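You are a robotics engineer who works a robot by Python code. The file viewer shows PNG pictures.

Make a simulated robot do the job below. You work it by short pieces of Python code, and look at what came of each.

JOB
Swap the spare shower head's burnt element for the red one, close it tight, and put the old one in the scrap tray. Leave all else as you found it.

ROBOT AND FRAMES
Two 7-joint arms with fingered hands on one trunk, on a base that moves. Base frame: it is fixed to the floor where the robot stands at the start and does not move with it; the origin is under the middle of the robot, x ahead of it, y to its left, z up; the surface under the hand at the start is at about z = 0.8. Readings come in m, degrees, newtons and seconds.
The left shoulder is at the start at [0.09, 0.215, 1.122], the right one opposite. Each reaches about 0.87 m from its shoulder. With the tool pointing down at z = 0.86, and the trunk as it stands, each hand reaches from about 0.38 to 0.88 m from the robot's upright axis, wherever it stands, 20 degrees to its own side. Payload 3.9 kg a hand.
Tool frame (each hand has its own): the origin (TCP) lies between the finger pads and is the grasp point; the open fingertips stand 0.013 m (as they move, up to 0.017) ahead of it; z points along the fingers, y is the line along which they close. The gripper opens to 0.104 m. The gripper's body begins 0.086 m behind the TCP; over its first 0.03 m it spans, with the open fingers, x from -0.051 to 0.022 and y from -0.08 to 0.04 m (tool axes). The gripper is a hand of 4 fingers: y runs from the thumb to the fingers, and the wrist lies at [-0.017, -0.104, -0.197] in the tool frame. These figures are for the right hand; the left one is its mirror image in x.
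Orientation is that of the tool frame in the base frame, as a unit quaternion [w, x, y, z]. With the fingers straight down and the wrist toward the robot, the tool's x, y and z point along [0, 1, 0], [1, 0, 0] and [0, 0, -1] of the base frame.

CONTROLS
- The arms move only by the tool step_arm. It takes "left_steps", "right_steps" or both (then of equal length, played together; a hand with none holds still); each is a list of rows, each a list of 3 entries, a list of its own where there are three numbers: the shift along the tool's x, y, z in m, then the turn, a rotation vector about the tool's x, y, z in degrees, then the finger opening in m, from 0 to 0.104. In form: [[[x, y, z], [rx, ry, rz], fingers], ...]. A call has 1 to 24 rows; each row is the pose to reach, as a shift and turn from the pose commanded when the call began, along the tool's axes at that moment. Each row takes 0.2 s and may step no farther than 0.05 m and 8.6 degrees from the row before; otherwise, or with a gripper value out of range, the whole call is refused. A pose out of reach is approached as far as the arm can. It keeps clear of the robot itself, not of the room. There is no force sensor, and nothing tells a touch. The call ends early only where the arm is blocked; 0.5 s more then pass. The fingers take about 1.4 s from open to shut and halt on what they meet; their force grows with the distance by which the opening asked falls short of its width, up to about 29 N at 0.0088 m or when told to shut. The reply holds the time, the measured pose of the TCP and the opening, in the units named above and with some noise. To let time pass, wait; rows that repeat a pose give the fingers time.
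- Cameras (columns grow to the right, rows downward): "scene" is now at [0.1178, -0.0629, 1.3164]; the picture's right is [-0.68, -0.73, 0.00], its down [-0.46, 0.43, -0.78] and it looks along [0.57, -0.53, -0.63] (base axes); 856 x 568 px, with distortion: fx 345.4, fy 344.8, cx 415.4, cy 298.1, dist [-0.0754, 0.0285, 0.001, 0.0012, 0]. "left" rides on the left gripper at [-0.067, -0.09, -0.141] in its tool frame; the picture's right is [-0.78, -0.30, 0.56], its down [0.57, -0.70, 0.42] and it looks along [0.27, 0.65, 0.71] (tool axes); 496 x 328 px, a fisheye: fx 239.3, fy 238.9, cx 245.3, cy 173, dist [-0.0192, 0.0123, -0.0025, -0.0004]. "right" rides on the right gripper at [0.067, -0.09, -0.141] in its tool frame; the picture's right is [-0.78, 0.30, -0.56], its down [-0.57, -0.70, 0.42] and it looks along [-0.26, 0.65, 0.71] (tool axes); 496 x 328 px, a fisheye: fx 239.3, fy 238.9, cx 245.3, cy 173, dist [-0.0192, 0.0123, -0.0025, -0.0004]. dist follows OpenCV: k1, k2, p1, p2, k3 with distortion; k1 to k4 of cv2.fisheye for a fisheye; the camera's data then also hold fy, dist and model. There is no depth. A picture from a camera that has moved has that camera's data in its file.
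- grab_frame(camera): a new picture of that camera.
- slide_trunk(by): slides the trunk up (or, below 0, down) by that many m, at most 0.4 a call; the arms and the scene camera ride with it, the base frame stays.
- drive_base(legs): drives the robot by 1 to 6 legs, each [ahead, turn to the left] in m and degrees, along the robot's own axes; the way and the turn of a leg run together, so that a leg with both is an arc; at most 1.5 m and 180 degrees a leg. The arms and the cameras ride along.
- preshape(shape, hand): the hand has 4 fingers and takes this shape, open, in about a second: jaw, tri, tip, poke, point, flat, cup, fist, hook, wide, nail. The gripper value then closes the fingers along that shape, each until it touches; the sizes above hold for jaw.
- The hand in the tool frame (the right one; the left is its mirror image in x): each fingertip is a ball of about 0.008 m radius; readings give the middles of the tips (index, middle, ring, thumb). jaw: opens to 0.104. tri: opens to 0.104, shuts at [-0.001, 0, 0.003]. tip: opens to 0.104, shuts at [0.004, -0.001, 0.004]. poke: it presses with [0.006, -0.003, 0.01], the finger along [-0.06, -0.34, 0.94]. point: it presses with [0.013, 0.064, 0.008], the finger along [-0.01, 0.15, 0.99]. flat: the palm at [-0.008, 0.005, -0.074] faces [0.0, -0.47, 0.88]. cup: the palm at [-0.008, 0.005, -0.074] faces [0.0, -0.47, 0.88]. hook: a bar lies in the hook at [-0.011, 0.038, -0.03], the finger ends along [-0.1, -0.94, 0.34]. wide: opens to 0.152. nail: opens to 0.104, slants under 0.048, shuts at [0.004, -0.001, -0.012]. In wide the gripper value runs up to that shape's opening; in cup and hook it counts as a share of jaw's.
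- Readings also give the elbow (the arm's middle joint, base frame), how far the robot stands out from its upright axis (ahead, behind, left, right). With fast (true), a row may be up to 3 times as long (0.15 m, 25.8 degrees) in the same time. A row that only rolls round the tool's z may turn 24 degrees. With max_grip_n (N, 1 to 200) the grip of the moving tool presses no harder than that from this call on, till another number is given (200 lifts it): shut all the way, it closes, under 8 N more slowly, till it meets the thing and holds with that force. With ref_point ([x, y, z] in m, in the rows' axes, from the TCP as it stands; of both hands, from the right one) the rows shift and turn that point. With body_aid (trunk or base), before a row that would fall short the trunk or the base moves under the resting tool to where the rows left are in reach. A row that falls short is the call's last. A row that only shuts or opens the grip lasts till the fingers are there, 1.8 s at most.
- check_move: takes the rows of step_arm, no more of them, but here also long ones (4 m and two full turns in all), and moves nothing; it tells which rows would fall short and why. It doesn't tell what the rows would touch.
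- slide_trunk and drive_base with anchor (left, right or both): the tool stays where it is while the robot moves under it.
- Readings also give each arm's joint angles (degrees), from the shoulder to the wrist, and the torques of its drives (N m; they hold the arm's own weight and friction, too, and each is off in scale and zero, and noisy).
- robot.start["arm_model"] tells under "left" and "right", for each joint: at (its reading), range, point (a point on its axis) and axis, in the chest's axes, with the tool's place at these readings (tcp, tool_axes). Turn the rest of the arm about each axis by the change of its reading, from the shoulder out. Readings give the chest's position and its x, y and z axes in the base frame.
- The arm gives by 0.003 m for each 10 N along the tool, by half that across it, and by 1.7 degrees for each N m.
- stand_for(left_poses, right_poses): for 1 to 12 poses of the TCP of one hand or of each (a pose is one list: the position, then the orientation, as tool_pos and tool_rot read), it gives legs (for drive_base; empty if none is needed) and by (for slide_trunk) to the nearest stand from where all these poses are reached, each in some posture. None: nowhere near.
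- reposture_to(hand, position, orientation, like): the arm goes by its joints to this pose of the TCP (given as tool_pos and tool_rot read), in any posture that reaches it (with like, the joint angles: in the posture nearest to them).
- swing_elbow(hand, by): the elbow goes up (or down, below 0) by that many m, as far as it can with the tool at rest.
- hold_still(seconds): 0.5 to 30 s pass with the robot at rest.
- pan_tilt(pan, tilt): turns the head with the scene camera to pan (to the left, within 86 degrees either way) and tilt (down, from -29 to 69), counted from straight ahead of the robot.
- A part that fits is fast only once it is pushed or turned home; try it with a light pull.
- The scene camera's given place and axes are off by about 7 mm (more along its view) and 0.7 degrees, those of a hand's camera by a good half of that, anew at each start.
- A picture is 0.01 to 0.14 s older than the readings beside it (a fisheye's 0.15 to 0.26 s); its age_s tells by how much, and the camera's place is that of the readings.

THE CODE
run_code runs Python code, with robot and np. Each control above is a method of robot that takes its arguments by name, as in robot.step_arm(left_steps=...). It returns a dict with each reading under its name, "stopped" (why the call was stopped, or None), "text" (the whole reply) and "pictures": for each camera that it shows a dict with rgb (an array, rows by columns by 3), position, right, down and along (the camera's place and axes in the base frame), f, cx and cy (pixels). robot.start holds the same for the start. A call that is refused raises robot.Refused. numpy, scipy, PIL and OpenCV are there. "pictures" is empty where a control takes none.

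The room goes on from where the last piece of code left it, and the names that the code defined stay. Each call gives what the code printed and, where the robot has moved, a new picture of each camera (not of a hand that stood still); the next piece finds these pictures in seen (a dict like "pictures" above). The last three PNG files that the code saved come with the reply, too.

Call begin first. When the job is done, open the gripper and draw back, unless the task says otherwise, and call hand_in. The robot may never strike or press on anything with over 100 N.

Request:
begin()

```text
The code runs in /workdir/runs/start0.
time_s: 0.0
left_tool_pos: [0.6055, -0.0448, 1.0775]
left_tool_rot: [0.0, 0.707, 0.707, 0.0]
left_grip_width: 0.1038
left_shape: jaw
left_fingertips: [[-0.0114, 0.0594, 0.0026], [0.0114, 0.0594, 0.0037], [0.0343, 0.0598, -0.0013], [-0.0002, -0.0603, 0.001]]
left_joint angles: [106.1, 41.0, -73.0, 76.4, -102.4, 82.1, -120.8]
left_joint torques: [25.03, 5.62, 13.53, -0.29, -0.16, -0.28, 0.06]
left_elbow: [0.3512, 0.2761, 1.2321]
right_tool_pos: [0.4037, -0.4521, 0.9978]
right_tool_rot: [0.001, 0.707, 0.707, 0.0]
right_grip_width: 0.1036
right_shape: jaw
right_fingertips: [[0.0124, 0.0588, 0.003], [-0.011, 0.0598, 0.0043], [-0.035, 0.0593, 0.0002], [0.0002, -0.0593, 0.0013]]
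right_joint angles: [-37.6, 70.9, 56.0, 134.0, 81.9, -77.6, 19.9]
right_joint torques: [3.28, 8.58, 8.01, 0.25, -0.91, 0.77, -0.05]
right_elbow: [-0.022, -0.4972, 1.0523]
trunk travel left (down, up): [-0.55, 0.39]
robot x, y, heading: [-0.0023, 0.0027, -0.0]
stands out: [0.682, 0.235, 0.343, 0.561]
chest position: [-0.0001, -0.0008, 1.0967]
chest axes: [[1.0, 0.0, -0.0001], [0.0, 1.0, 0.0001], [0.0001, -0.0001, 1.0]]
head pan, tilt: [-42.9, 38.7]
at 0 s; pictures: scene, right, left
```

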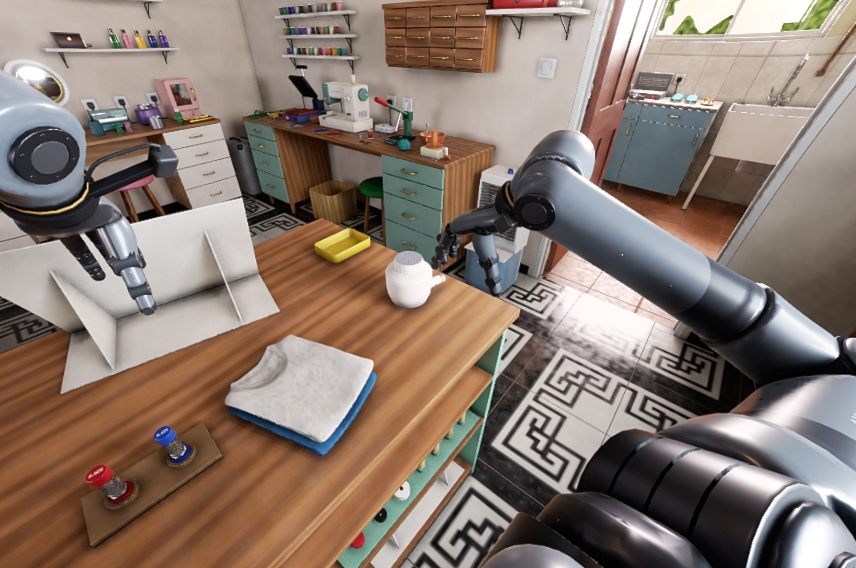

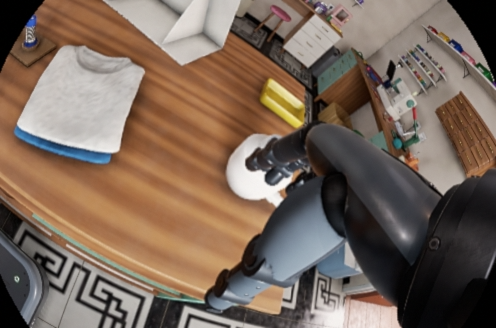

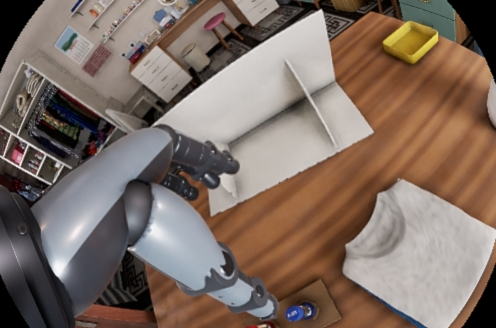

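```python
from PIL import Image
import cv2, json
print(robot.start.keys())
print(robot.start['arm_model'])
P=robot.start['pictures']
for k,v in P.items():
    print(k,{a:b for a,b in v.items() if a!='rgb'})
def crop(pic,box,s,name):
    im=Image.fromarray(pic['rgb'] if isinstance(pic,dict) else pic).crop(box)
    im=im.resize((int(im.width*s),int(im.height*s)),Image.LANCZOS); im.save(name)
crop(P['scene'],(300,200,520,340),5,'a.png')
crop(P['scene'],(60,400,260,560),5,'b.png')
```

```text
dict_keys(['stopped', 'text', 'time_s', 'left_tool_pos', 'left_tool_rot', 'left_grip_width', 'left_shape', 'left_fingertips', 'left_joint angles', 'left_joint torques', 'left_elbow', 'right_tool_pos', 'right_tool_rot', 'right_grip_width', 'right_shape', 'right_fingertips', 'right_joint angles', 'right_joint torques', 'right_elbow', 'trunk travel left (down, up)', 'robot x, y, heading', 'stands out', 'chest position', 'chest axes', 'head pan, tilt', 'pictures', 'arm_model'])
{'left': {'at': [106.11, 41.01, -72.95, 76.4, -102.45, 82.07, -120.8], 'range': [[-66.0, 170.0], [-23.0, 147.0], [-147.0, 147.0], [2.0, 144.0], [-164.0, 164.0], [-115.0, 115.0], [-172.0, 172.0]], 'point': [[0.0698, 0.1537, 0.0001], [0.0896, 0.2155, 0.0251], [0.1658, 0.2424, 0.0565], [0.3523, 0.277, 0.1332], [0.429, 0.1999, 0.1641], [0.4999, -0.0288, 0.1775], [0.533, -0.0288, 0.1336]], 'axis': [[0.0, -0.9554, -0.2954], [-0.2777, -0.2838, 0.9178], [-0.8788, -0.3108, -0.362], [0.3792, 0.0054, -0.9253], [-0.4881, 0.8507, -0.1951], [0.6859, 0.5121, 0.517], [-0.602, 0.0, 0.7985]], 'slides': [False, False, False, False, False, False, False], 'tcp': [0.6044, -0.0456, -0.019], 'tool_axes': [[0.0, 1.0, 0.0], [1.0, 0.0, 0.0002], [0.0002, 0.0, -1.0]]}, 'right': {'at': [-37.59, 70.93, 56.03, 133.98, 81.89, -77.55, 19.93], 'range':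 [[-66.0, 170.0], [-23.0, 147.0], [-147.0, 147.0], [2.0, 144.0], [-164.0, 164.0], [-115.0, 115.0], [-172.0, 172.0]], 'point': [[0.0698, -0.1534, 0.0001], [0.0573, -0.2216, 0.0042], [0.026, -0.3005, -0.014], [-0.0217, -0.4967, -0.0467], [0.0823, -0.4883, -0.003], [0.299, -0.4687, 0.0977], [0.3321, -0.4687, 0.0537]], 'axis': [[0.0, -0.9553, 0.2957], [-0.7925, 0.1803, 0.5826], [-0.3607, -0.9089, -0.2094], [-0.3826, -0.0606, 0.9219], [0.8626, 0.3341, 0.3799], [0.2738, -0.9397, 0.2049], [0.6014, 0.001, -0.7989]], 'slides': [False, False, False, False, False, False, False], 'tcp': [0.4034, -0.4517, -0.0989], 'tool_axes': [[-0.0014, 1.0, 0.0001], [1.0, 0.0014, -0.0005], [-0.0005, 0.0001, -1.0]]}}
scene {'position': array([ 0.1178, -0.0629,  1.3164]), 'right': array([-0.6803, -0.733 ,  0.    ]), 'down': array([-0.4588,  0.4258, -0.7799]), 'along': array([ 0.5716, -0.5305, -0.626 ]), 'f': 345.4, 'cx': 415.4, 'cy': 298.1, 'fy': 344.8, 'dist': array([-0.0754,  0.0285,  0.001 ,  0.0012,  0.    ]), 'model': 'radial', 'age_s': 0.045}
right {'position': array([ 0.3116, -0.385 ,  1.1382]), 'right': array([ 0.2985, -0.7757,  0.556 ]), 'down': array([-0.7012, -0.5735, -0.4237]), 'along': array([ 0.6474, -0.2634, -0.7151]), 'f': 239.3, 'cx': 245.3, 'cy': 173.0, 'fy': 238.9, 'dist': array([-0.0192,  0.0123, -0.0025, -0.0004]), 'model': 'fisheye', 'age_s': 0.206}
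left {'position': array([ 0.5143, -0.1141,  1.2197]), 'right': array([-0.2976, -0.7756, -0.5566]), 'down': array([-0.7017,  0.573 , -0.4234]), 'along': array([ 0.6473,  0.2645, -0.7149]), 'f': 239.3, 'cx': 245.3, 'cy': 173.0, 'fy': 238.9, 'dist': array([-0.0192,  0.0123, -0.0025, -0.0004]), 'model': 'fisheye', 'age_s': 0.225}
at 0 s; pictures: a.png, b.png
```

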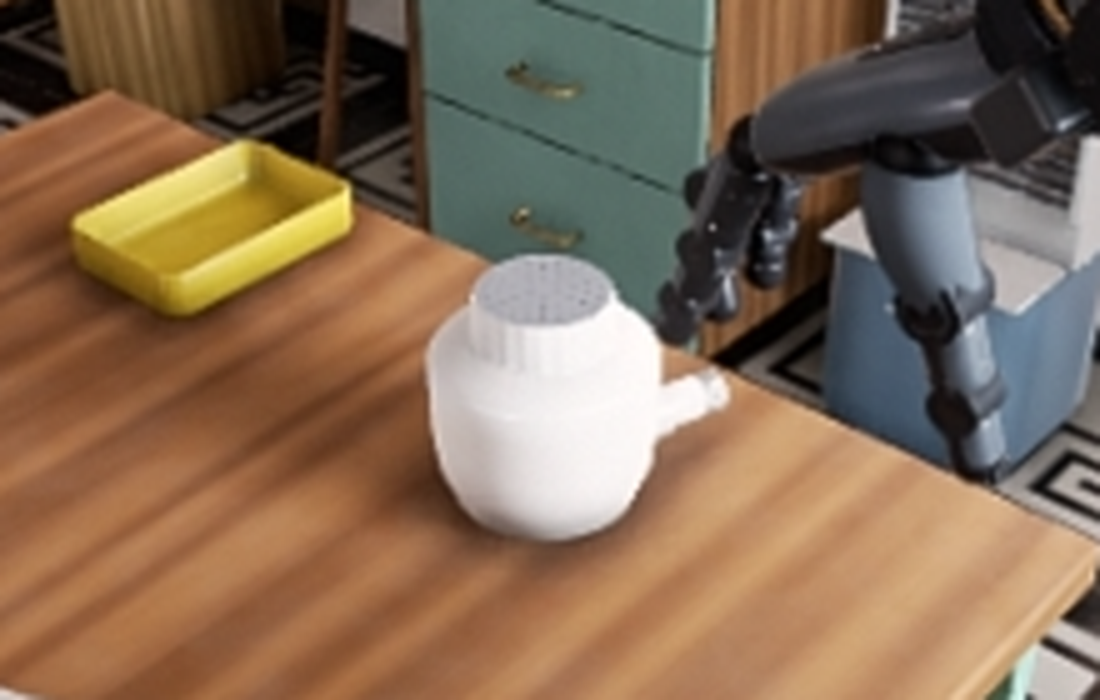

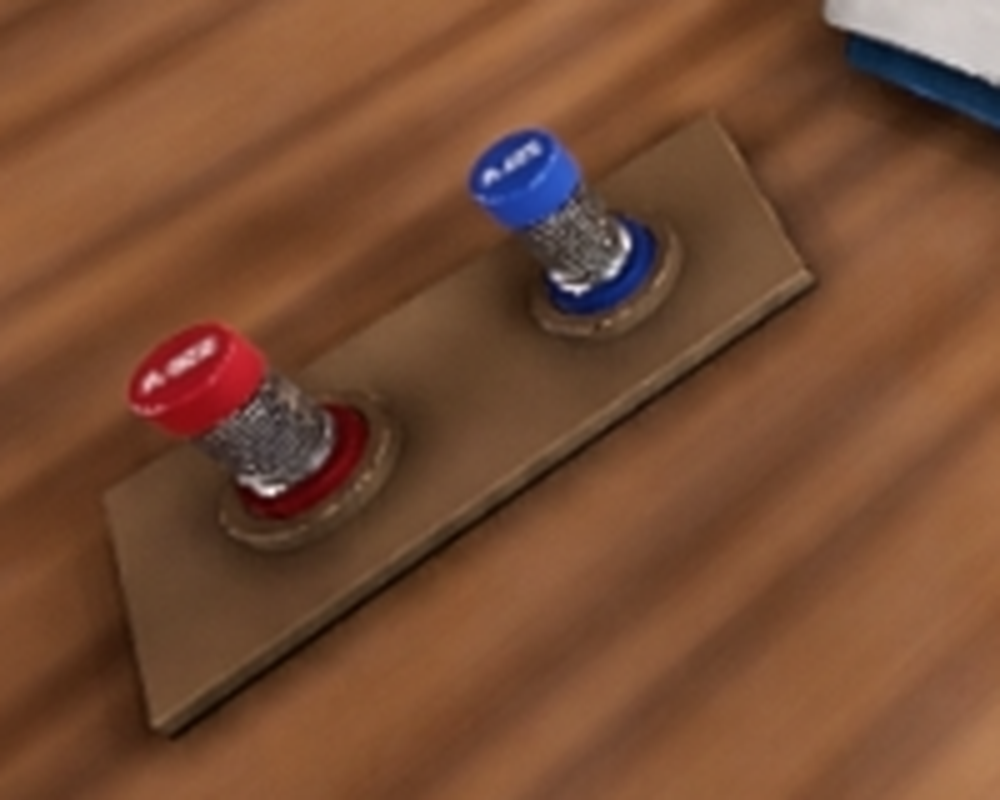

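```python
from scipy.spatial.transform import Rotation as Rot, Slerp
np.set_printoptions(precision=4,suppress=True,linewidth=160)
def Kof(p): return np.array([[p['f'],0,p['cx']],[0,p.get('fy',p['f']),p['cy']],[0,0,1.]])
def Rof(p): return np.array([p['right'],p['down'],p['along']]).T
def ray(p,uv):
    pt=np.array([[uv]],float)
    if p['model']=='fisheye':
        n=cv2.fisheye.undistortPoints(pt,Kof(p),np.array(p['dist'],float).reshape(4,1))[0,0]
    else:
        n=cv2.undistortPointsIter(pt,Kof(p),np.array(p['dist'],float),None,None,(3,100,1e-9))[0,0]
    d=Rof(p)@np.array([n[0],n[1],1.]); return np.array(p['position']),d/np.linalg.norm(d)
def onz(p,uv,z):
    o,d=ray(p,uv); return o+d*(z-o[2])/d[2]
def proj(p,X):
    X=np.atleast_2d(X); c=(X-np.array(p['position']))@Rof(p)
    if p['model']=='fisheye':
        r=np.hypot(c[:,0],c[:,1]); th=np.arctan2(r,c[:,2]); k=p['dist']
        td=th*(1+k[0]*th**2+k[1]*th**4+k[2]*th**6+k[3]*th**8)
        return np.c_[p['f']*td*c[:,0]/np.maximum(r,1e-9)+p['cx'],p['fy']*td*c[:,1]/np.maximum(r,1e-9)+p['cy']]
    return cv2.projectPoints(c.reshape(-1,1,3),np.zeros(3),np.zeros(3),Kof(p),np.array(p['dist'],float))[0][:,0]
def tri(obs):
    A=np.zeros((3,3));b=np.zeros(3);L=[]
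    for p,uv in obs:
        o,d=ray(p,uv);M=np.eye(3)-np.outer(d,d);A+=M;b+=M@o;L.append((o,M))
    X=np.linalg.solve(A,b); return X,[round(float(np.linalg.norm(M@(X-o))),4) for o,M in L]
S=P['scene'];Lc=P['left'];Rc=P['right']
for n,uv in dict(head_bottom=(409,300),tray=(342,250),red=(121,495),blue=(180,456),corner=(520,310),corner2=(322,218),shirt=(300,400)).items():
    print(n,onz(S,uv,0.8))
print('blue top',tri([(S,(164,434)),(Lc,(293,314))]))
print('tray',tri([(S,(342,243)),(Lc,(411,38)),(Rc,(283,102))]))
r=robot.pan_tilt(pan=0,tilt=45)
Image.fromarray(r['pictures']['scene']['rgb']).save('a.png') if r['pictures'] else None
S0=r['pictures']['scene']
r=robot.pan_tilt(pan=35,tilt=40)
Image.fromarray(r['pictures']['scene']['rgb']).save('b.png') if r['pictures'] else None
print(r['text'])
```

```text
head_bottom [ 0.5944 -0.4845  0.8   ]
tray [ 0.899  -0.4963  0.8   ]
red [0.5463 0.1183 0.8   ]
blue [0.551  0.0374 0.8   ]
corner [ 0.3934 -0.6473  0.8   ]
corner2 [ 1.127  -0.5645  0.8   ]
shirt [ 0.5172 -0.1555  0.8   ]
blue top (array([0.5442, 0.033 , 0.8688]), [0.0006, 0.0006])
tray (array([ 0.9142, -0.5211,  0.8146]), [0.0124, 0.0088, 0.0044])
Traceback (most recent call last):
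  File "code2", line 34, in <module>
    S0=r['pictures']['scene']
       ~~~~~~~~~~~~~^^^^^^^^^
KeyError: 'scene'
at 2 s; pictures: scene
```

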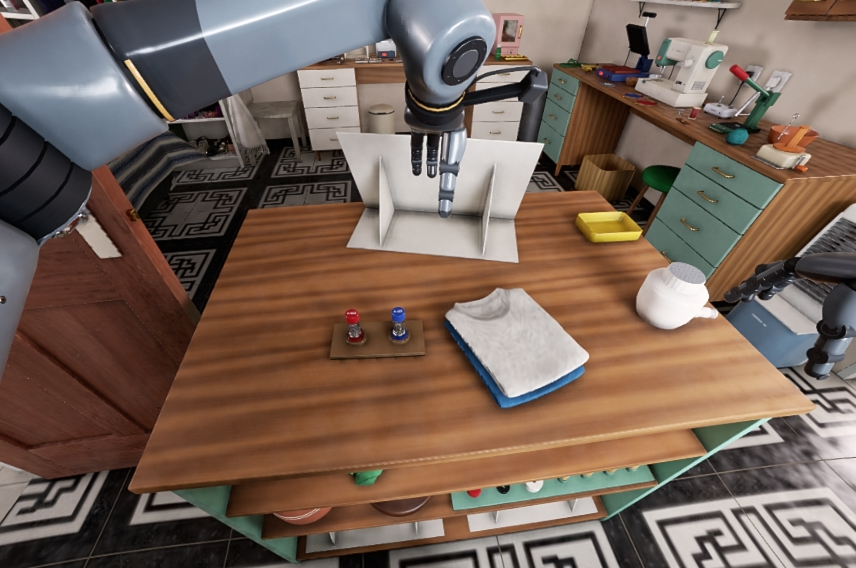

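```python
S0=seen['scene']
print({a:b for a,b in S0.items() if a!='rgb'})
for n,uv in dict(c1=(130,487),c2=(813,408),c3=(248,209),c4=(596,191),b1=(330,358),b2=(426,354),b3=(423,320),b4=(335,323),p1=(347,247),p2=(518,263),s1=(503,407),s2=(585,374),s3=(445,320),s4=(522,290),head=(664,318)).items():
    print(n,onz(S0,uv,0.8))
print('redtop',tri([(S,(98,474)),(S0,(352,313))]))
print('bluetop',tri([(S,(164,434)),(S0,(398,311)),(Lc,(293,314))]))
print('captop',tri([(S,(408.5,258)),(S0,(686,272))]))
crop(S0,(600,230,760,350),6,'a.png')
r=robot.pan_tilt(pan=45,tilt=35)
print(r['text'])
```

```text
{'position': array([ 0.1373, -0.0003,  1.3067]), 'right': array([-0.0015, -1.    , -0.0002]), 'down': array([-0.7063,  0.0012, -0.7079]), 'along': array([ 0.7079, -0.001 , -0.7063]), 'f': 345.4, 'cx': 415.4, 'cy': 298.1, 'fy': 344.8, 'dist': array([-0.0754,  0.0285,  0.001 ,  0.0012,  0.    ]), 'model': 'radial', 'age_s': 0.042}
c1 [0.2752 0.3958 0.8   ]
c2 [ 0.3911 -0.648   0.8   ]
c3 [1.0121 0.4832 0.8   ]
c4 [ 1.1198 -0.5661  0.8   ]
b1 [0.4943 0.1513 0.8   ]
b2 [ 0.5033 -0.0197  0.8   ]
b3 [ 0.5845 -0.0158  0.8   ]
b4 [0.5768 0.1556 0.8   ]
p1 [0.8234 0.1667 0.8   ]
p2 [ 0.7609 -0.2402  0.8   ]
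s1 [ 0.3994 -0.1399  0.8   ]
s2 [ 0.4589 -0.2936  0.8   ]
s3 [ 0.5844 -0.0587  0.8   ]
s4 [ 0.6695 -0.2292  0.8   ]
head [ 0.5877 -0.5036  0.8   ]
redtop (array([0.5158, 0.1021, 0.8949]), [0.0002, 0.0002])
bluetop (array([0.5434, 0.0314, 0.8703]), [0.0011, 0.0022, 0.0017])
captop (array([ 0.5799, -0.472 ,  0.9292]), [0.0, 0.0])
time_s: 3.0
left_tool_pos: [0.6055, -0.0448, 1.0775]
left_tool_rot: [0.0, 0.707, 0.707, 0.0]
left_grip_width: 0.1038
left_shape: jaw
left_fingertips: [[-0.0114, 0.0594, 0.0026], [0.0114, 0.0594, 0.0037], [0.0343, 0.0598, -0.0013], [-0.0002, -0.0603, 0.001]]
left_joint angles: [106.1, 41.0, -73.0, 76.4, -102.4, 82.1, -120.8]
left_joint torques: [25.2, 5.38, 13.31, -0.51, -0.12, -0.24, 0.07]
left_elbow: [0.3512, 0.2761, 1.2321]
right_tool_pos: [0.4036, -0.4521, 0.9978]
right_tool_rot: [0.001, 0.707, 0.707, 0.0]
right_grip_width: 0.1036
right_shape: jaw
right_fingertips: [[0.0124, 0.0588, 0.003], [-0.011, 0.0598, 0.0043], [-0.035, 0.0593, 0.0002], [0.0002, -0.0593, 0.0013]]
right_joint angles: [-37.6, 70.9, 56.0, 134.0, 81.9, -77.6, 19.9]
right_joint torques: [3.3, 8.59, 7.91, 0.4, -0.93, 0.75, -0.02]
right_elbow: [-0.022, -0.4972, 1.0523]
trunk travel left (down, up): [-0.55, 0.39]
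robot x, y, heading: [-0.0023, 0.0027, -0.0]
stands out: [0.682, 0.235, 0.343, 0.561]
chest position: [-0.0002, -0.0008, 1.0967]
chest axes: [[1.0, 0.0, -0.0001], [0.0, 1.0, 0.0001], [0.0001, -0.0001, 1.0]]
head pan, tilt: [44.9, 35.1]
at 3 s; pictures: scene, a.png
```

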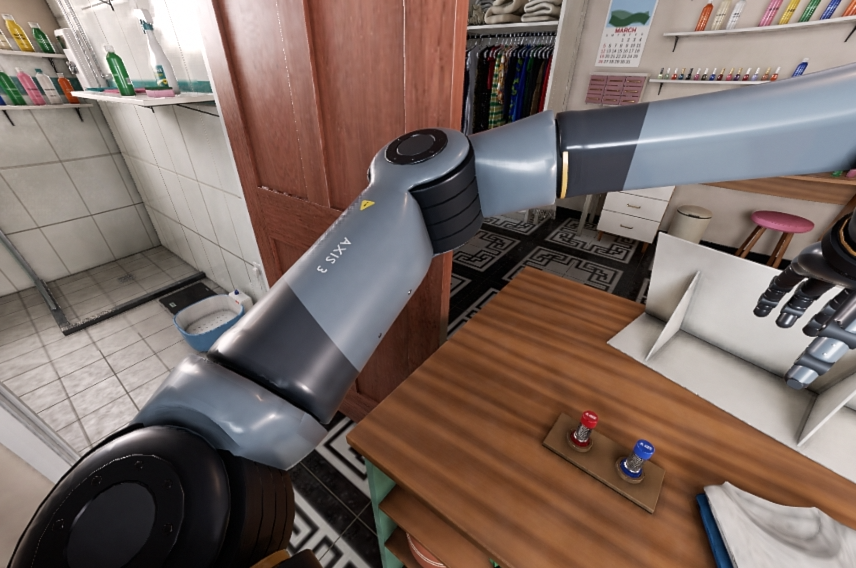

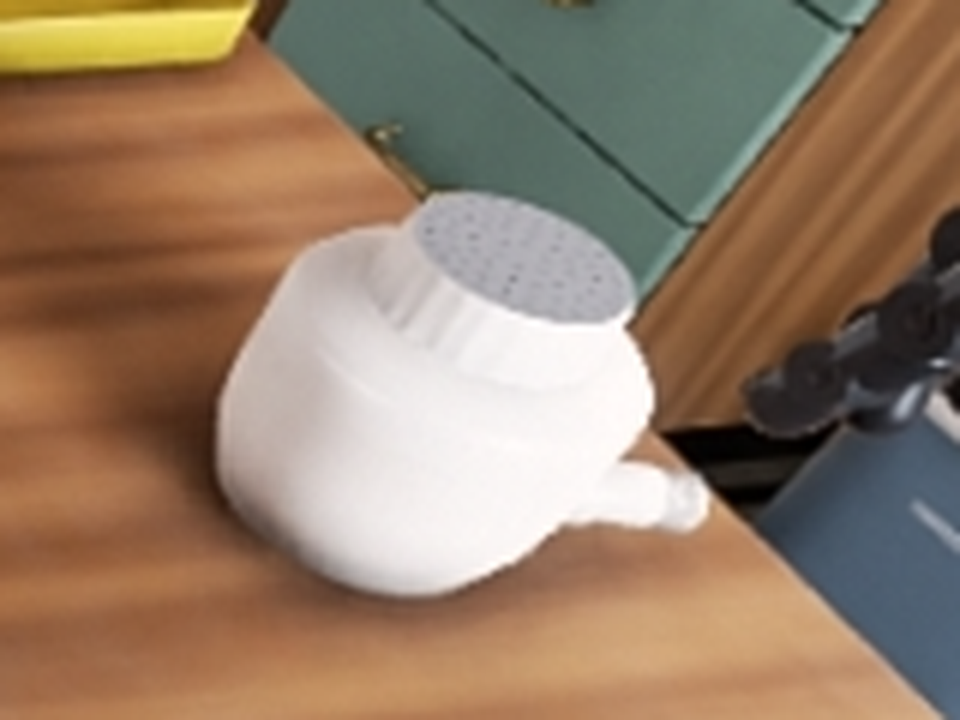

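```python
S1=seen['scene']
r=robot.pan_tilt(pan=-85,tilt=50)
g=robot.grab_frame(camera='scene'); print(g.keys())
S2=g['pictures']['scene']; Image.fromarray(S2['rgb']).save('a.png')
r=robot.pan_tilt(pan=85,tilt=40)
g=robot.grab_frame(camera='scene'); S3=g['pictures']['scene']; Image.fromarray(S3['rgb']).save('b.png')
r=robot.pan_tilt(pan=-85,tilt=15)
g=robot.grab_frame(camera='scene'); S4=g['pictures']['scene']; Image.fromarray(S4['rgb']).save('c.png')
r=robot.pan_tilt(pan=0,tilt=69)
```

```text
dict_keys(['stopped', 'text', 'taken', 'pictures'])
at 13 s; pictures: scene, a.png, b.png, c.png
```

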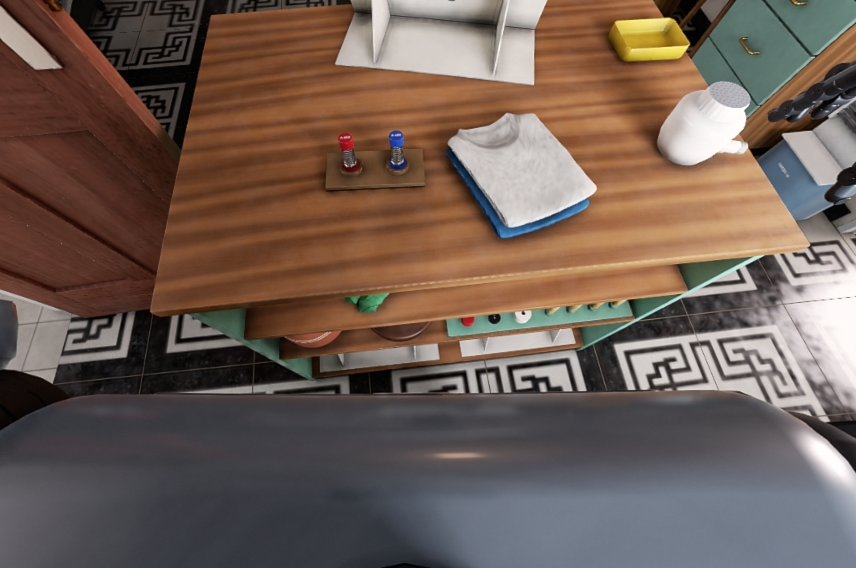

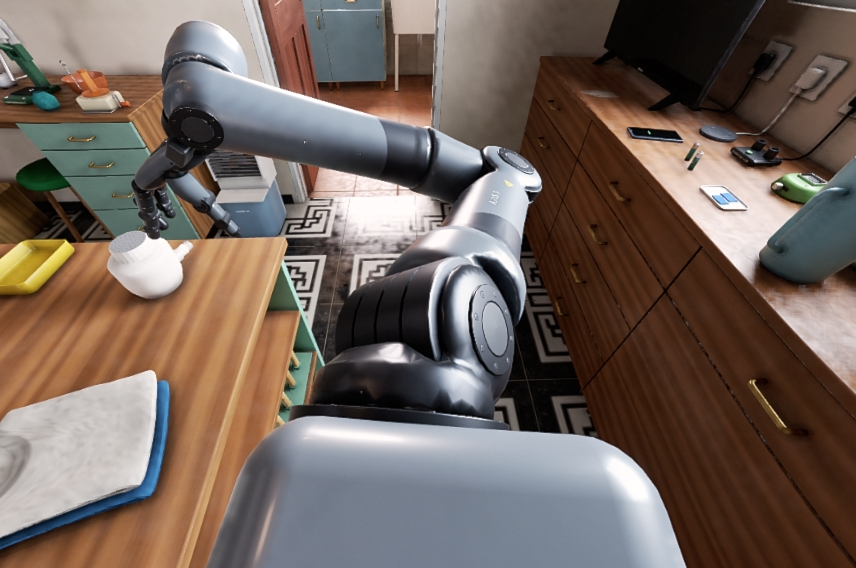

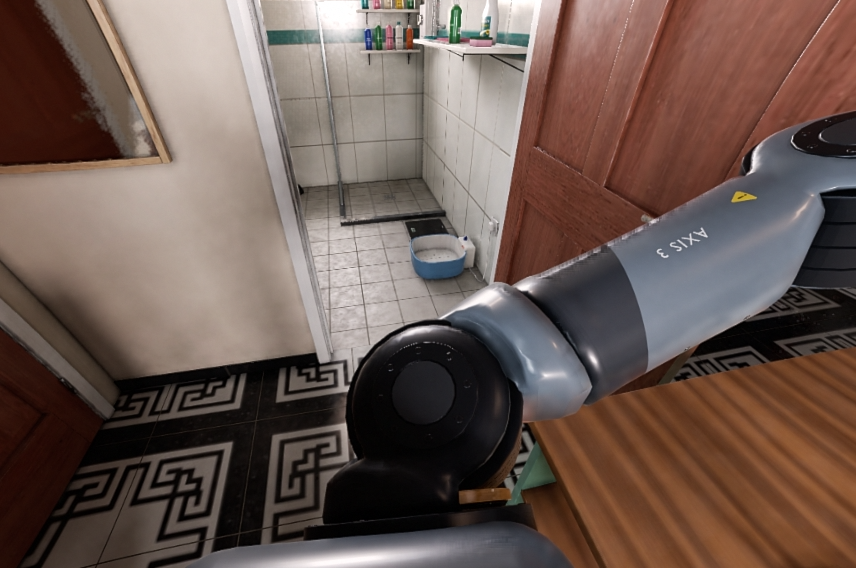

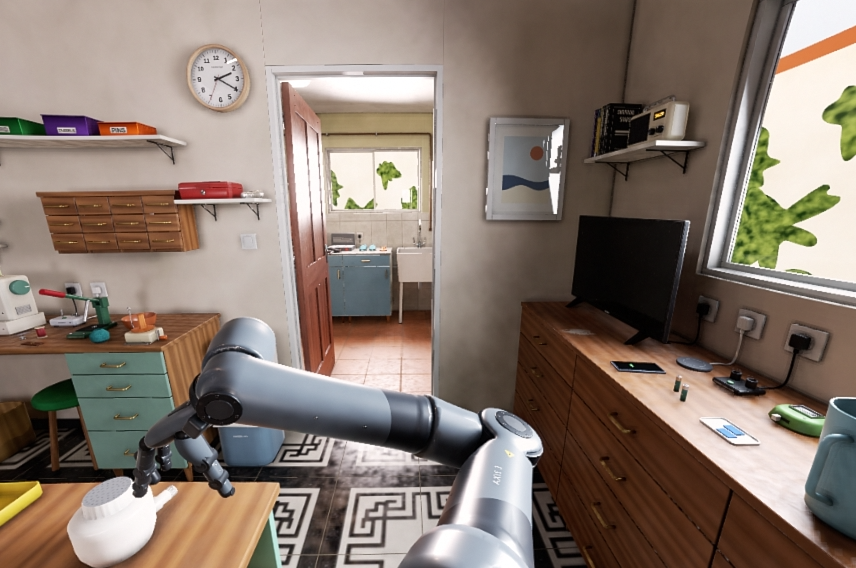

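```python
import time
print('dresser far corner',tri([(S2,(541,57)),(S4,(522,302))]))
for z in (0.85,0.9,0.95,1.0):
    print(z,[onz(S2,uv,z) for uv in [(541,57),(590,118),(700,245),(855,395)]])
print([onz(S2,uv,0.0) for uv in [(527,240),(560,330),(597,432)]])
S5=seen['scene']
print([onz(S5,uv,0.0) for uv in [(315,378),(580,348)]])
print([onz(S5,uv,0.8) for uv in [(151,310),(808,246)]])
print(robot.start['text'])
```

```text
dresser far corner (array([-0.3969, -2.1211,  0.8009]), [0.0022, 0.0022])
0.85 [array([-0.3498, -1.919 ,  0.85  ]), array([-0.4013, -1.2554,  0.85  ]), array([-0.4753, -0.6478,  0.85  ]), array([-0.5459, -0.3323,  0.85  ])]
0.9 [array([-0.3045, -1.7144,  0.9   ]), array([-0.3502, -1.1247,  0.9   ]), array([-0.416 , -0.5848,  0.9   ]), array([-0.4788, -0.3044,  0.9   ])]
0.95 [array([-0.2592, -1.5098,  0.95  ]), array([-0.2991, -0.9941,  0.95  ]), array([-0.3567, -0.5218,  0.95  ]), array([-0.4116, -0.2766,  0.95  ])]
1.0 [array([-0.2138, -1.3053,  1.    ]), array([-0.2481, -0.8634,  1.    ]), array([-0.2974, -0.4588,  1.    ]), array([-0.3444, -0.2487,  1.    ])]
[array([-0.4522, -1.6565,  0.    ]), array([-0.5282, -1.0312,  0.    ]), array([-0.5885, -0.5665,  0.    ])]
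[array([0.292 , 0.3687, 0.    ]), array([ 0.4024, -0.6271,  0.    ])]
[array([0.276 , 0.4014, 0.8   ]), array([ 0.388 , -0.6491,  0.8   ])]
time_s: 0.0
left_tool_pos: [0.6055, -0.0448, 1.0775]
left_tool_rot: [0.0, 0.707, 0.707, 0.0]
left_grip_width: 0.1038
left_shape: jaw
left_fingertips: [[-0.0114, 0.0594, 0.0026], [0.0114, 0.0594, 0.0037], [0.0343, 0.0598, -0.0013], [-0.0002, -0.0603, 0.001]]
left_joint angles: [106.1, 41.0, -73.0, 76.4, -102.4, 82.1, -120.8]
left_joint torques: [25.03, 5.62, 13.53, -0.29, -0.16, -0.28, 0.06]
left_elbow: [0.3512, 0.2761, 1.2321]
right_tool_pos: [0.4037, -0.4521, 0.9978]
right_tool_rot: [0.001, 0.707, 0.707, 0.0]
right_grip_width: 0.1036
right_shape: jaw
right_fingertips: [[0.0124, 0.0588, 0.003], [-0.011, 0.0598, 0.0043], [-0.035, 0.0593, 0.0002], [0.0002, -0.0593, 0.0013]]
right_joint angles: [-37.6, 70.9, 56.0, 134.0, 81.9, -77.6, 19.9]
right_joint torques: [3.28, 8.58, 8.01, 0.25, -0.91, 0.77, -0.05]
right_elbow: [-0.022, -0.4972, 1.0523]
trunk travel left (down, up): [-0.55, 0.39]
robot x, y, heading: [-0.0023, 0.0027, -0.0]
stands out: [0.682, 0.235, 0.343, 0.561]
chest position: [-0.0001, -0.0008, 1.0967]
chest axes: [[1.0, 0.0, -0.0001], [0.0, 1.0, 0.0001], [0.0001, -0.0001, 1.0]]
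head pan, tilt: [-42.9, 38.7]
at 13 s; pictures: none, as the robot has not moved
```

```python
def q2R(q): return Rot.from_quat([q[1],q[2],q[3],q[0]]).as_matrix()
def R2q(R):
    q=Rot.from_matrix(R).as_quat(); return [float(q[3]),float(q[0]),float(q[1]),float(q[2])]
def Rz(a): return Rot.from_euler('z',a,degrees=True).as_matrix()
def Ry(a): return Rot.from_euler('y',a,degrees=True).as_matrix()
def Rx(a): return Rot.from_euler('x',a,degrees=True).as_matrix()
RD=np.array([[0,1,0],[1,0,0],[0,0,-1.]])
def down(yaw): return Rz(yaw)@RD
st={'r':r}
cmd={};grip={'left':0.104,'right':0.104}
def meas(h,r=None):
    r=r or st['r']; return np.array(r[h+'_tool_pos']),q2R(r[h+'_tool_rot'])
def sync(h=None):
    for k in ([h] if h else ['left','right']): cmd[k]=meas(k)
sync()
def upd(r):
    st['r']=r
    if r.get('stopped'): print('STOPPED:',r['stopped'])
    return r
def rel(h,p,R,g):
    p0,R0=cmd[h]
    return [[float(v) for v in R0.T@(p-p0)],[float(v) for v in Rot.from_matrix(R0.T@R).as_rotvec(degrees=True)],float(g)]
def interp(p0,R0,p1,R1,dl=0.03,da=7,n=None):
    rv=Rot.from_matrix(R0.T@R1).as_rotvec()
    if n is None: n=max(1,int(np.ceil(max(np.linalg.norm(p1-p0)/dl,np.degrees(np.linalg.norm(rv))/da)-1e-6)))
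    return [(p0+(p1-p0)*(i/n),R0@Rot.from_rotvec(rv*i/n).as_matrix()) for i in range(1,n+1)]
def play(h,poses,g=None,**kw):
    if g is None: g=grip[h]
    for i in range(0,len(poses),24):
        ch=poses[i:i+24]
        r=upd(robot.step_arm(**{h+'_steps':[rel(h,p,R,g) for p,R in ch]},**kw))
        grip[h]=g
        if r['stopped']:
            print(r['text'][:400]); sync(h); return False
        cmd[h]=ch[-1]
    return True
def go(h,p=None,R=None,g=None,dl=0.03,da=7,**kw):
    p0,R0=cmd[h]
    p=p0 if p is None else np.array(p,float); R=R0 if R is None else R
    return play(h,interp(p0,R0,p,R,dl,da),g,**kw)
def by(h,d,**kw): return go(h,cmd[h][0]+np.array(d,float),**kw)
def setg(h,g,n=1,**kw): return play(h,[cmd[h]]*n,g,**kw)
def chk(h,*poses):
    L=[];p0,R0=cmd[h]
    for p,R in poses:
        L.append(rel(h,np.array(p,float),R,grip[h]))
    r=robot.check_move(**{h+'_steps':L}); return r['text']
def show(h):
    p,R=meas(h);pc,Rc_=cmd[h];r=st['r']
    print(h,'pos',p,'err(mm)',np.round((p-pc)*1000,1),'rot err',np.round(Rot.from_matrix(R@Rc_.T).as_rotvec(degrees=True),1),'grip',r[h+'_grip_width'],'q',r[h+'_joint angles'],'elb',r[h+'_elbow'])
def grab(c): return robot.grab_frame(camera=c)['pictures'][c]
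print(chk('left',([0.5,0.1,1.1],down(-20)),([0.42,0.15,1.1],down(-30))))
print(chk('right',([0.42,-0.3,1.1],down(10)),([0.42,-0.2,1.1],down(30))))
```

```text
every row is in reach
left fingertips at the last pose, as now bent (base frame): [[0.464, 0.109, 1.098], [0.476, 0.129, 1.097], [0.488, 0.149, 1.101], [0.367, 0.179, 1.1]]
every row is in reach
right fingertips at the last pose, as now bent (base frame): [[0.465, -0.16, 1.098], [0.477, -0.179, 1.097], [0.488, -0.201, 1.101], [0.368, -0.23, 1.1]]
at 13 s; pictures: scene
```

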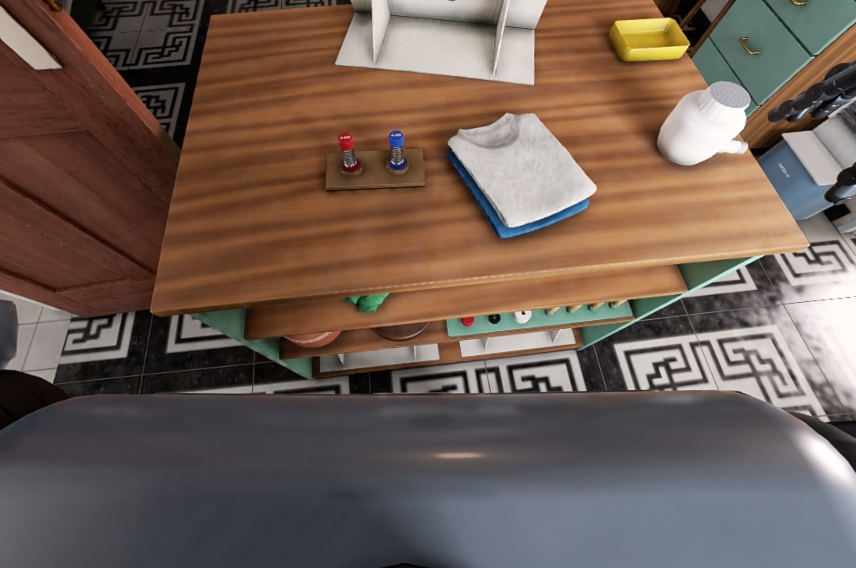

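```python
robot.pan_tilt(pan=0,tilt=48)
print(chk('left',([0.5,0.17,1.03],down(0)),([0.5,0.17,0.94],down(0))))
go('left',[0.5,0.17,1.03],down(0)); go('left',[0.5,0.17,0.94]); show('left')
robot.hold_still(seconds=0.5)
A1=grab('left'); A2=grab('scene')
uv=proj(A1,[0.545,0.075,0.84])[0]; print(uv)
crop(A1,(int(uv[0]-90),int(uv[1]-70),int(uv[0]+90),int(uv[1]+70)),6,'a.png')
```

```text
every row is in reach
left fingertips at the last pose, as now bent (base frame): [[0.558, 0.157, 0.938], [0.559, 0.18, 0.937], [0.559, 0.204, 0.941], [0.439, 0.169, 0.94]]
left pos [0.5002 0.1677 0.9394] err(mm) [ 0.2 -2.3 -0.6] rot err [0.  0.2 0. ] grip 0.1038 q [84.6, 87.6, -74.9, 123.8, -108.0, 65.4, -117.8] elb [0.2156, 0.471, 1.1909]
[346.6199 166.7968]
at 18 s; pictures: scene, left, a.png
```

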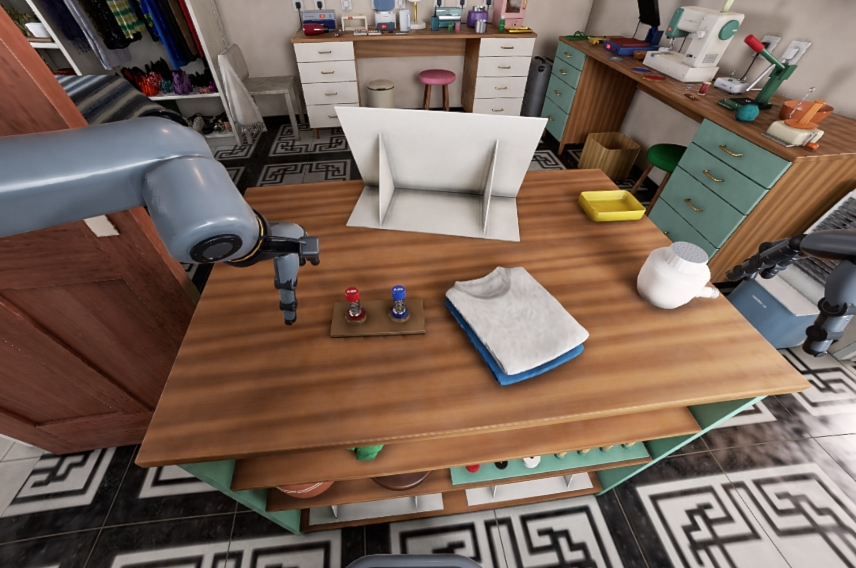

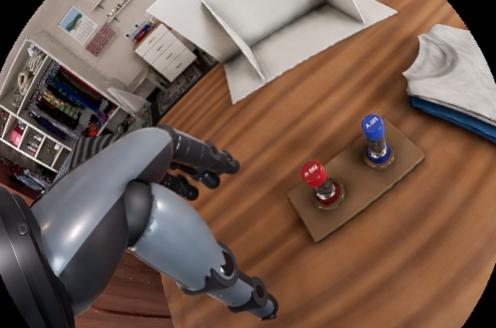

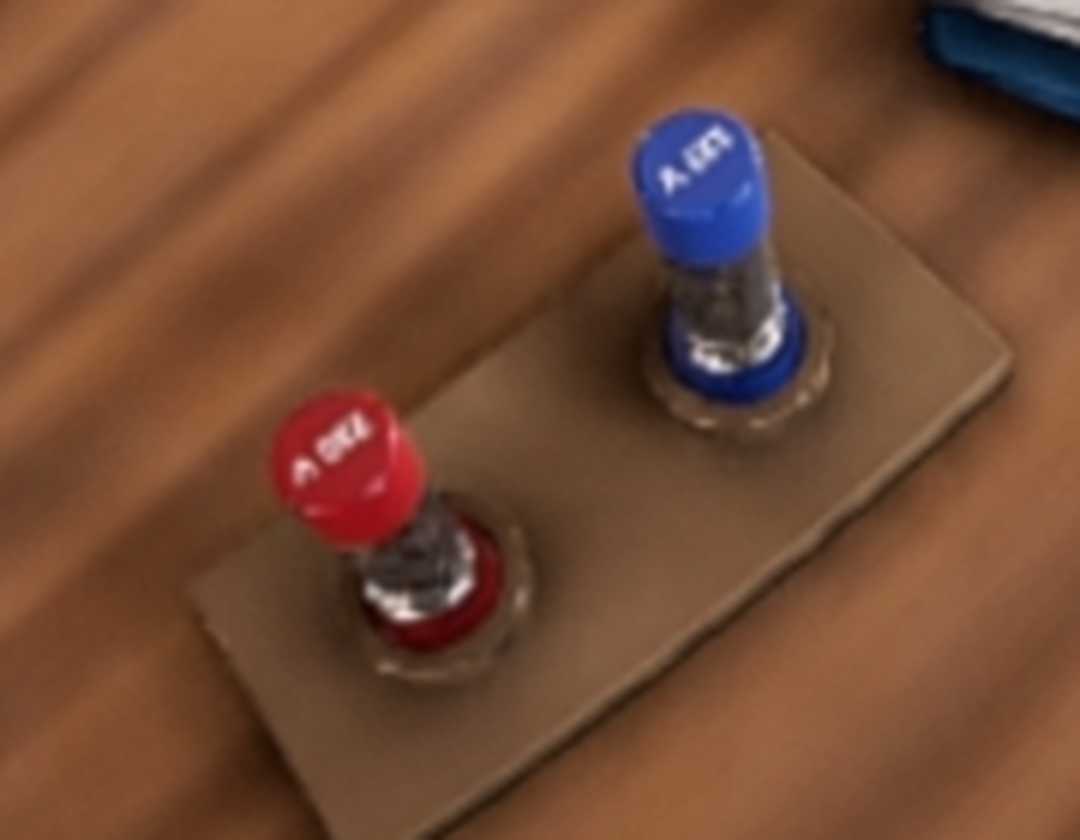

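```python
def cuv(box,s,xy): return (box[0]+(xy[0]+0.5)/s-0.5, box[1]+(xy[1]+0.5)/s-0.5)
box=(int(uv[0]-90),int(uv[1]-70))
print('red',tri([(A1,cuv(box,6,(333,452))),(A2,(352,291)),(S,cuv((60,400),5,(180,368)))]))
print('blue',tri([(A1,cuv(box,6,(695,162))),(A2,(398.5,289)),(S,cuv((60,400),5,(513,163)))]))
print('board corner',tri([(A1,cuv(box,6,(1012,355))),(S,cuv((60,400),5,(815,275)))]))
print('board corner',tri([(A1,cuv(box,6,(190,585))),(S,cuv((60,400),5,(103,495)))]))
go('left',[0.5,0.17,1.08]); go('left',[0.42,0.13,1.1],down(-30)); show('left')
go('right',[0.40,-0.42,1.1]); go('right',[0.42,-0.15,1.1],down(30)); show('right')
print(st['r']['text'])
```

```text
red (array([0.5486, 0.1126, 0.8644]), [0.004, 0.0034, 0.0037])
blue (array([0.5445, 0.03  , 0.8746]), [0.0047, 0.0037, 0.0028])
board corner (array([ 0.5077, -0.0165,  0.8054]), [0.0033, 0.0033])
board corner (array([0.5891, 0.1628, 0.7936]), [0.0034, 0.0034])
left pos [0.4197 0.1281 1.1002] err(mm) [-0.3 -1.9  0.2] rot err [-0.1 -0.3 -0.2] grip 0.1038 q [93.4, 97.9, -60.1, 124.2, -72.2, 68.8, -156.5] elb [0.1611, 0.4817, 1.2178]
right pos [ 0.418  -0.152   1.1015] err(mm) [-2.  -2.   1.5] rot err [ 0.2  0.3 -0. ] grip 0.1037 q [-24.2, 116.0, 62.4, 137.1, 113.3, -62.0, 35.5] elb [0.1039, -0.4752, 1.2395]
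time_s: 25.1
left_tool_pos: [0.42, 0.1278, 1.1021]
left_tool_rot: [0.002, 0.866, 0.5, 0.002]
left_grip_width: 0.1038
left_shape: jaw
left_fingertips: [[-0.0114, 0.0594, 0.0026], [0.0114, 0.0594, 0.0037], [0.0343, 0.0598, -0.0013], [-0.0002, -0.0603, 0.001]]
left_joint angles: [93.2, 97.8, -59.8, 124.0, -72.2, 69.0, -156.4]
left_joint torques: [12.57, 2.07, 11.09, -1.62, 0.45, -0.56, 0.13]
left_elbow: [0.1632, 0.4805, 1.2185]
right_tool_pos: [0.418, -0.152, 1.1015]
right_tool_rot: [-0.003, 0.5, 0.866, 0.0]
right_grip_width: 0.1037
right_shape: jaw
right_fingertips: [[0.0124, 0.0588, 0.003], [-0.011, 0.0598, 0.0043], [-0.0349, 0.0606, -0.0004], [0.0002, -0.0593, 0.0013]]
right_joint angles: [-24.2, 116.0, 62.4, 137.1, 113.3, -62.0, 35.5]
right_joint torques: [6.48, 4.11, 5.96, -5.1, -1.19, 0.76, 0.0]
right_elbow: [0.1039, -0.4752, 1.2395]
right joints allow a turn about the tool's z of: [90.0, -120.0]
trunk travel left (down, up): [-0.55, 0.39]
robot x, y, heading: [-0.0023, 0.0027, -0.0]
stands out: [0.502, 0.235, 0.552, 0.548]
chest position: [0.0003, -0.001, 1.0956]
chest axes: [[1.0, 0.0, 0.0001], [0.0, 1.0, 0.0006], [-0.0001, -0.0006, 1.0]]
head pan, tilt: [0.0, 48.0]
at 25 s; pictures: scene, right, left
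```

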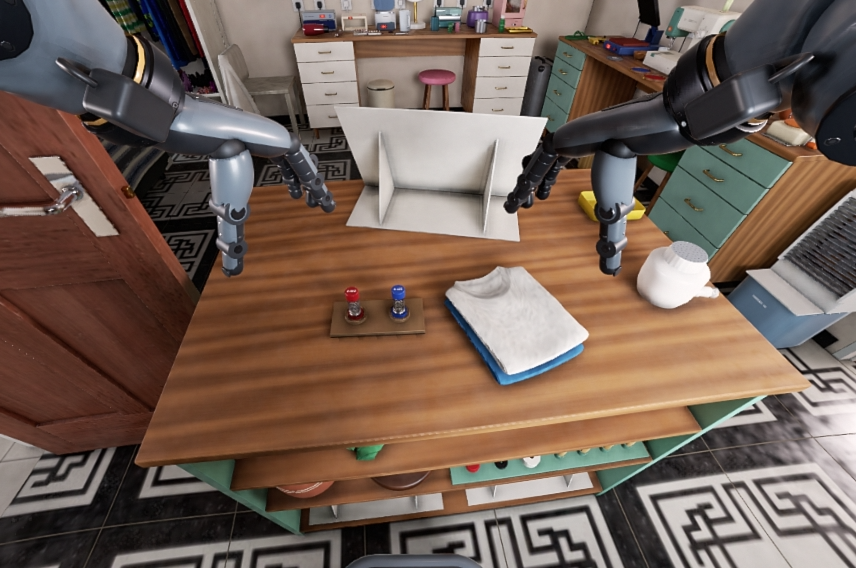

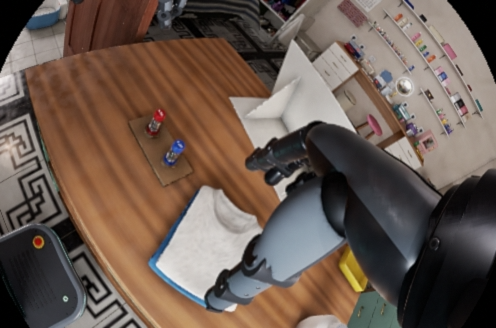

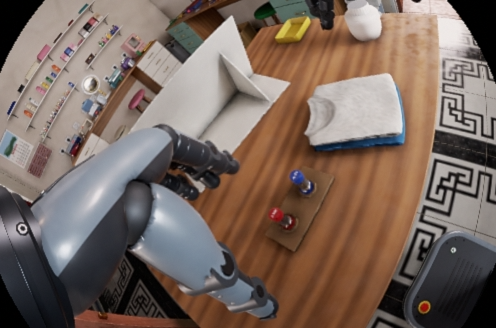

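```python
r=upd(robot.drive_base(legs=[[-0.10,0],[0,-76],[0.39,0],[0,82.3]])); print(r['text']); sync()
```

```text
time_s: 35.1
left_tool_pos: [0.4098, -0.1982, 1.1013]
left_tool_rot: [0.001, 0.835, 0.55, -0.001]
left_grip_width: 0.1038
left_shape: jaw
left_fingertips: [[-0.0114, 0.0594, 0.0026], [0.0114, 0.0594, 0.0037], [0.0343, 0.0598, -0.0013], [-0.0002, -0.0603, 0.001]]
left_joint angles: [93.0, 97.7, -59.6, 123.9, -72.1, 69.2, -156.4]
left_joint torques: [14.34, 2.18, 11.41, -2.13, 0.52, -0.39, 0.04]
left_elbow: [0.1155, 0.1228, 1.2178]
right_tool_pos: [0.4401, -0.4757, 1.101]
right_tool_rot: [-0.001, 0.447, 0.894, 0.0]
right_grip_width: 0.1037
right_shape: jaw
right_fingertips: [[0.0124, 0.0588, 0.003], [-0.011, 0.0598, 0.0043], [-0.0349, 0.0606, -0.0004], [0.0002, -0.0593, 0.0013]]
right_joint angles: [-23.9, 115.6, 62.2, 137.5, 113.0, -62.0, 35.5]
right_joint torques: [6.74, 3.87, 6.06, -5.63, -1.03, 0.66, -0.03]
right_elbow: [0.1641, -0.836, 1.2386]
trunk travel left (down, up): [-0.549, 0.391]
robot x, y, heading: [0.012, -0.3739, 6.8]
stands out: [0.502, 0.238, 0.553, 0.549]
chest position: [0.0096, -0.3755, 1.0961]
chest axes: [[0.9932, 0.1166, -0.0002], [-0.1166, 0.9932, 0.0002], [0.0002, -0.0002, 1.0]]
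head pan, tilt: [0.0, 48.0]
at 35 s; pictures: scene, right, left
```

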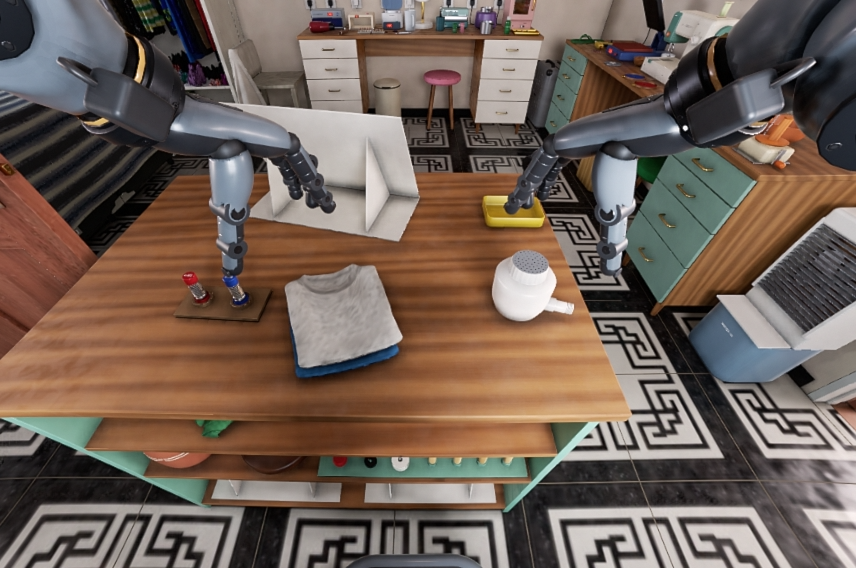

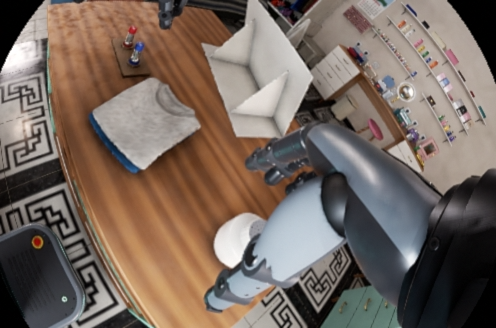

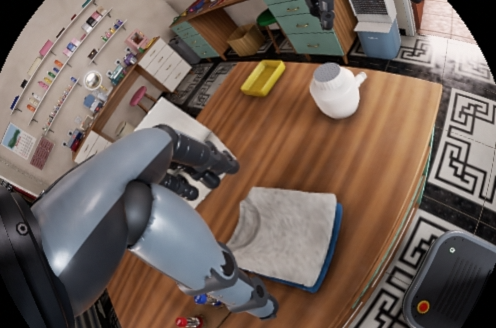

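```python
DB=[]
def snap(cams=('scene','left','right'),wait=0.5):
    if wait: upd(robot.hold_still(seconds=wait))
    out={}
    for c in cams:
        p=grab(c); p['cam']=c; p['r']=st['r']; p['base']=st.get('base',0); DB.append(p); out[c]=p; p['i']=len(DB)-1
    return out
def zoom(p,X,w,s,name,h=None,marks=None):
    uv=proj(p,X)[0]; h=h or w
    box=(int(uv[0]-w),int(uv[1]-h),int(uv[0]+w),int(uv[1]+h))
    im=Image.fromarray(p['rgb']).crop(box); im=im.resize((im.width*s,im.height*s),Image.BICUBIC)
    if marks is not None:
        a=np.array(im)
        for u in proj(p,marks):
            cv2.circle(a,(int(round((u[0]-box[0]+0.5)*s-0.5)),int(round((u[1]-box[1]+0.5)*s-0.5))),1,(0,255,0),-1)
        im=Image.fromarray(a)
    im.save(name); print(name,'pic',p.get('i'),'box',box[:2],'s',s); return box[:2]
v=snap()
print(tri([(v['scene'],(530,261.5)),(v['left'],(326,72))]))
print('pipe',tri([(v['scene'],(572,309)),(v['left'],(366,75))]))
H=np.array([0.59,-0.485,0.88])
print(chk('right',([0.50,-0.56,1.0],down(15))))
go('right',[0.50,-0.56,1.0],down(15)); show('right')
go('left',[0.52,-0.33,1.0],down(-50)); show('left')
v=snap()
zoom(v['right'],H,90,6,'a.png'); zoom(v['left'],H,90,6,'b.png'); zoom(v['scene'],H,70,7,'c.png')
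```

```text
(array([ 0.6071, -0.5058,  0.9076]), [0.0048, 0.0048])
pipe (array([ 0.5721, -0.5959,  0.8288]), [0.0012, 0.0012])
every row is in reach
right fingertips at the last pose, as now bent (base frame): [[0.554, -0.533, 0.997], [0.561, -0.555, 0.996], [0.567, -0.578, 1.0], [0.442, -0.576, 0.999]]
right pos [ 0.5004 -0.5594  0.9981] err(mm) [ 0.4  0.6 -1.9] rot err [ 0.4  0.1 -0.2] grip 0.1037 q [-33.5, 108.9, 45.6, 140.5, 81.7, -58.0, 54.3] elb [0.1554, -0.8532, 1.1973]
left pos [ 0.5048 -0.3142  1.0136] err(mm) [-15.2  15.8  13.6] rot err [ 0.  -0.   3.2] grip 0.1038 q [75.2, 59.4, -52.3, 104.1, -89.8, 67.7, -172.6] elb [0.2778, 0.0595, 1.1268]
a.png pic 5 box (102, 71) s 6
b.png pic 4 box (194, 40) s 6
c.png pic 3 box (445, 207) s 7
at 40 s; pictures: scene, right, left, a.png, b.png, c.png
```

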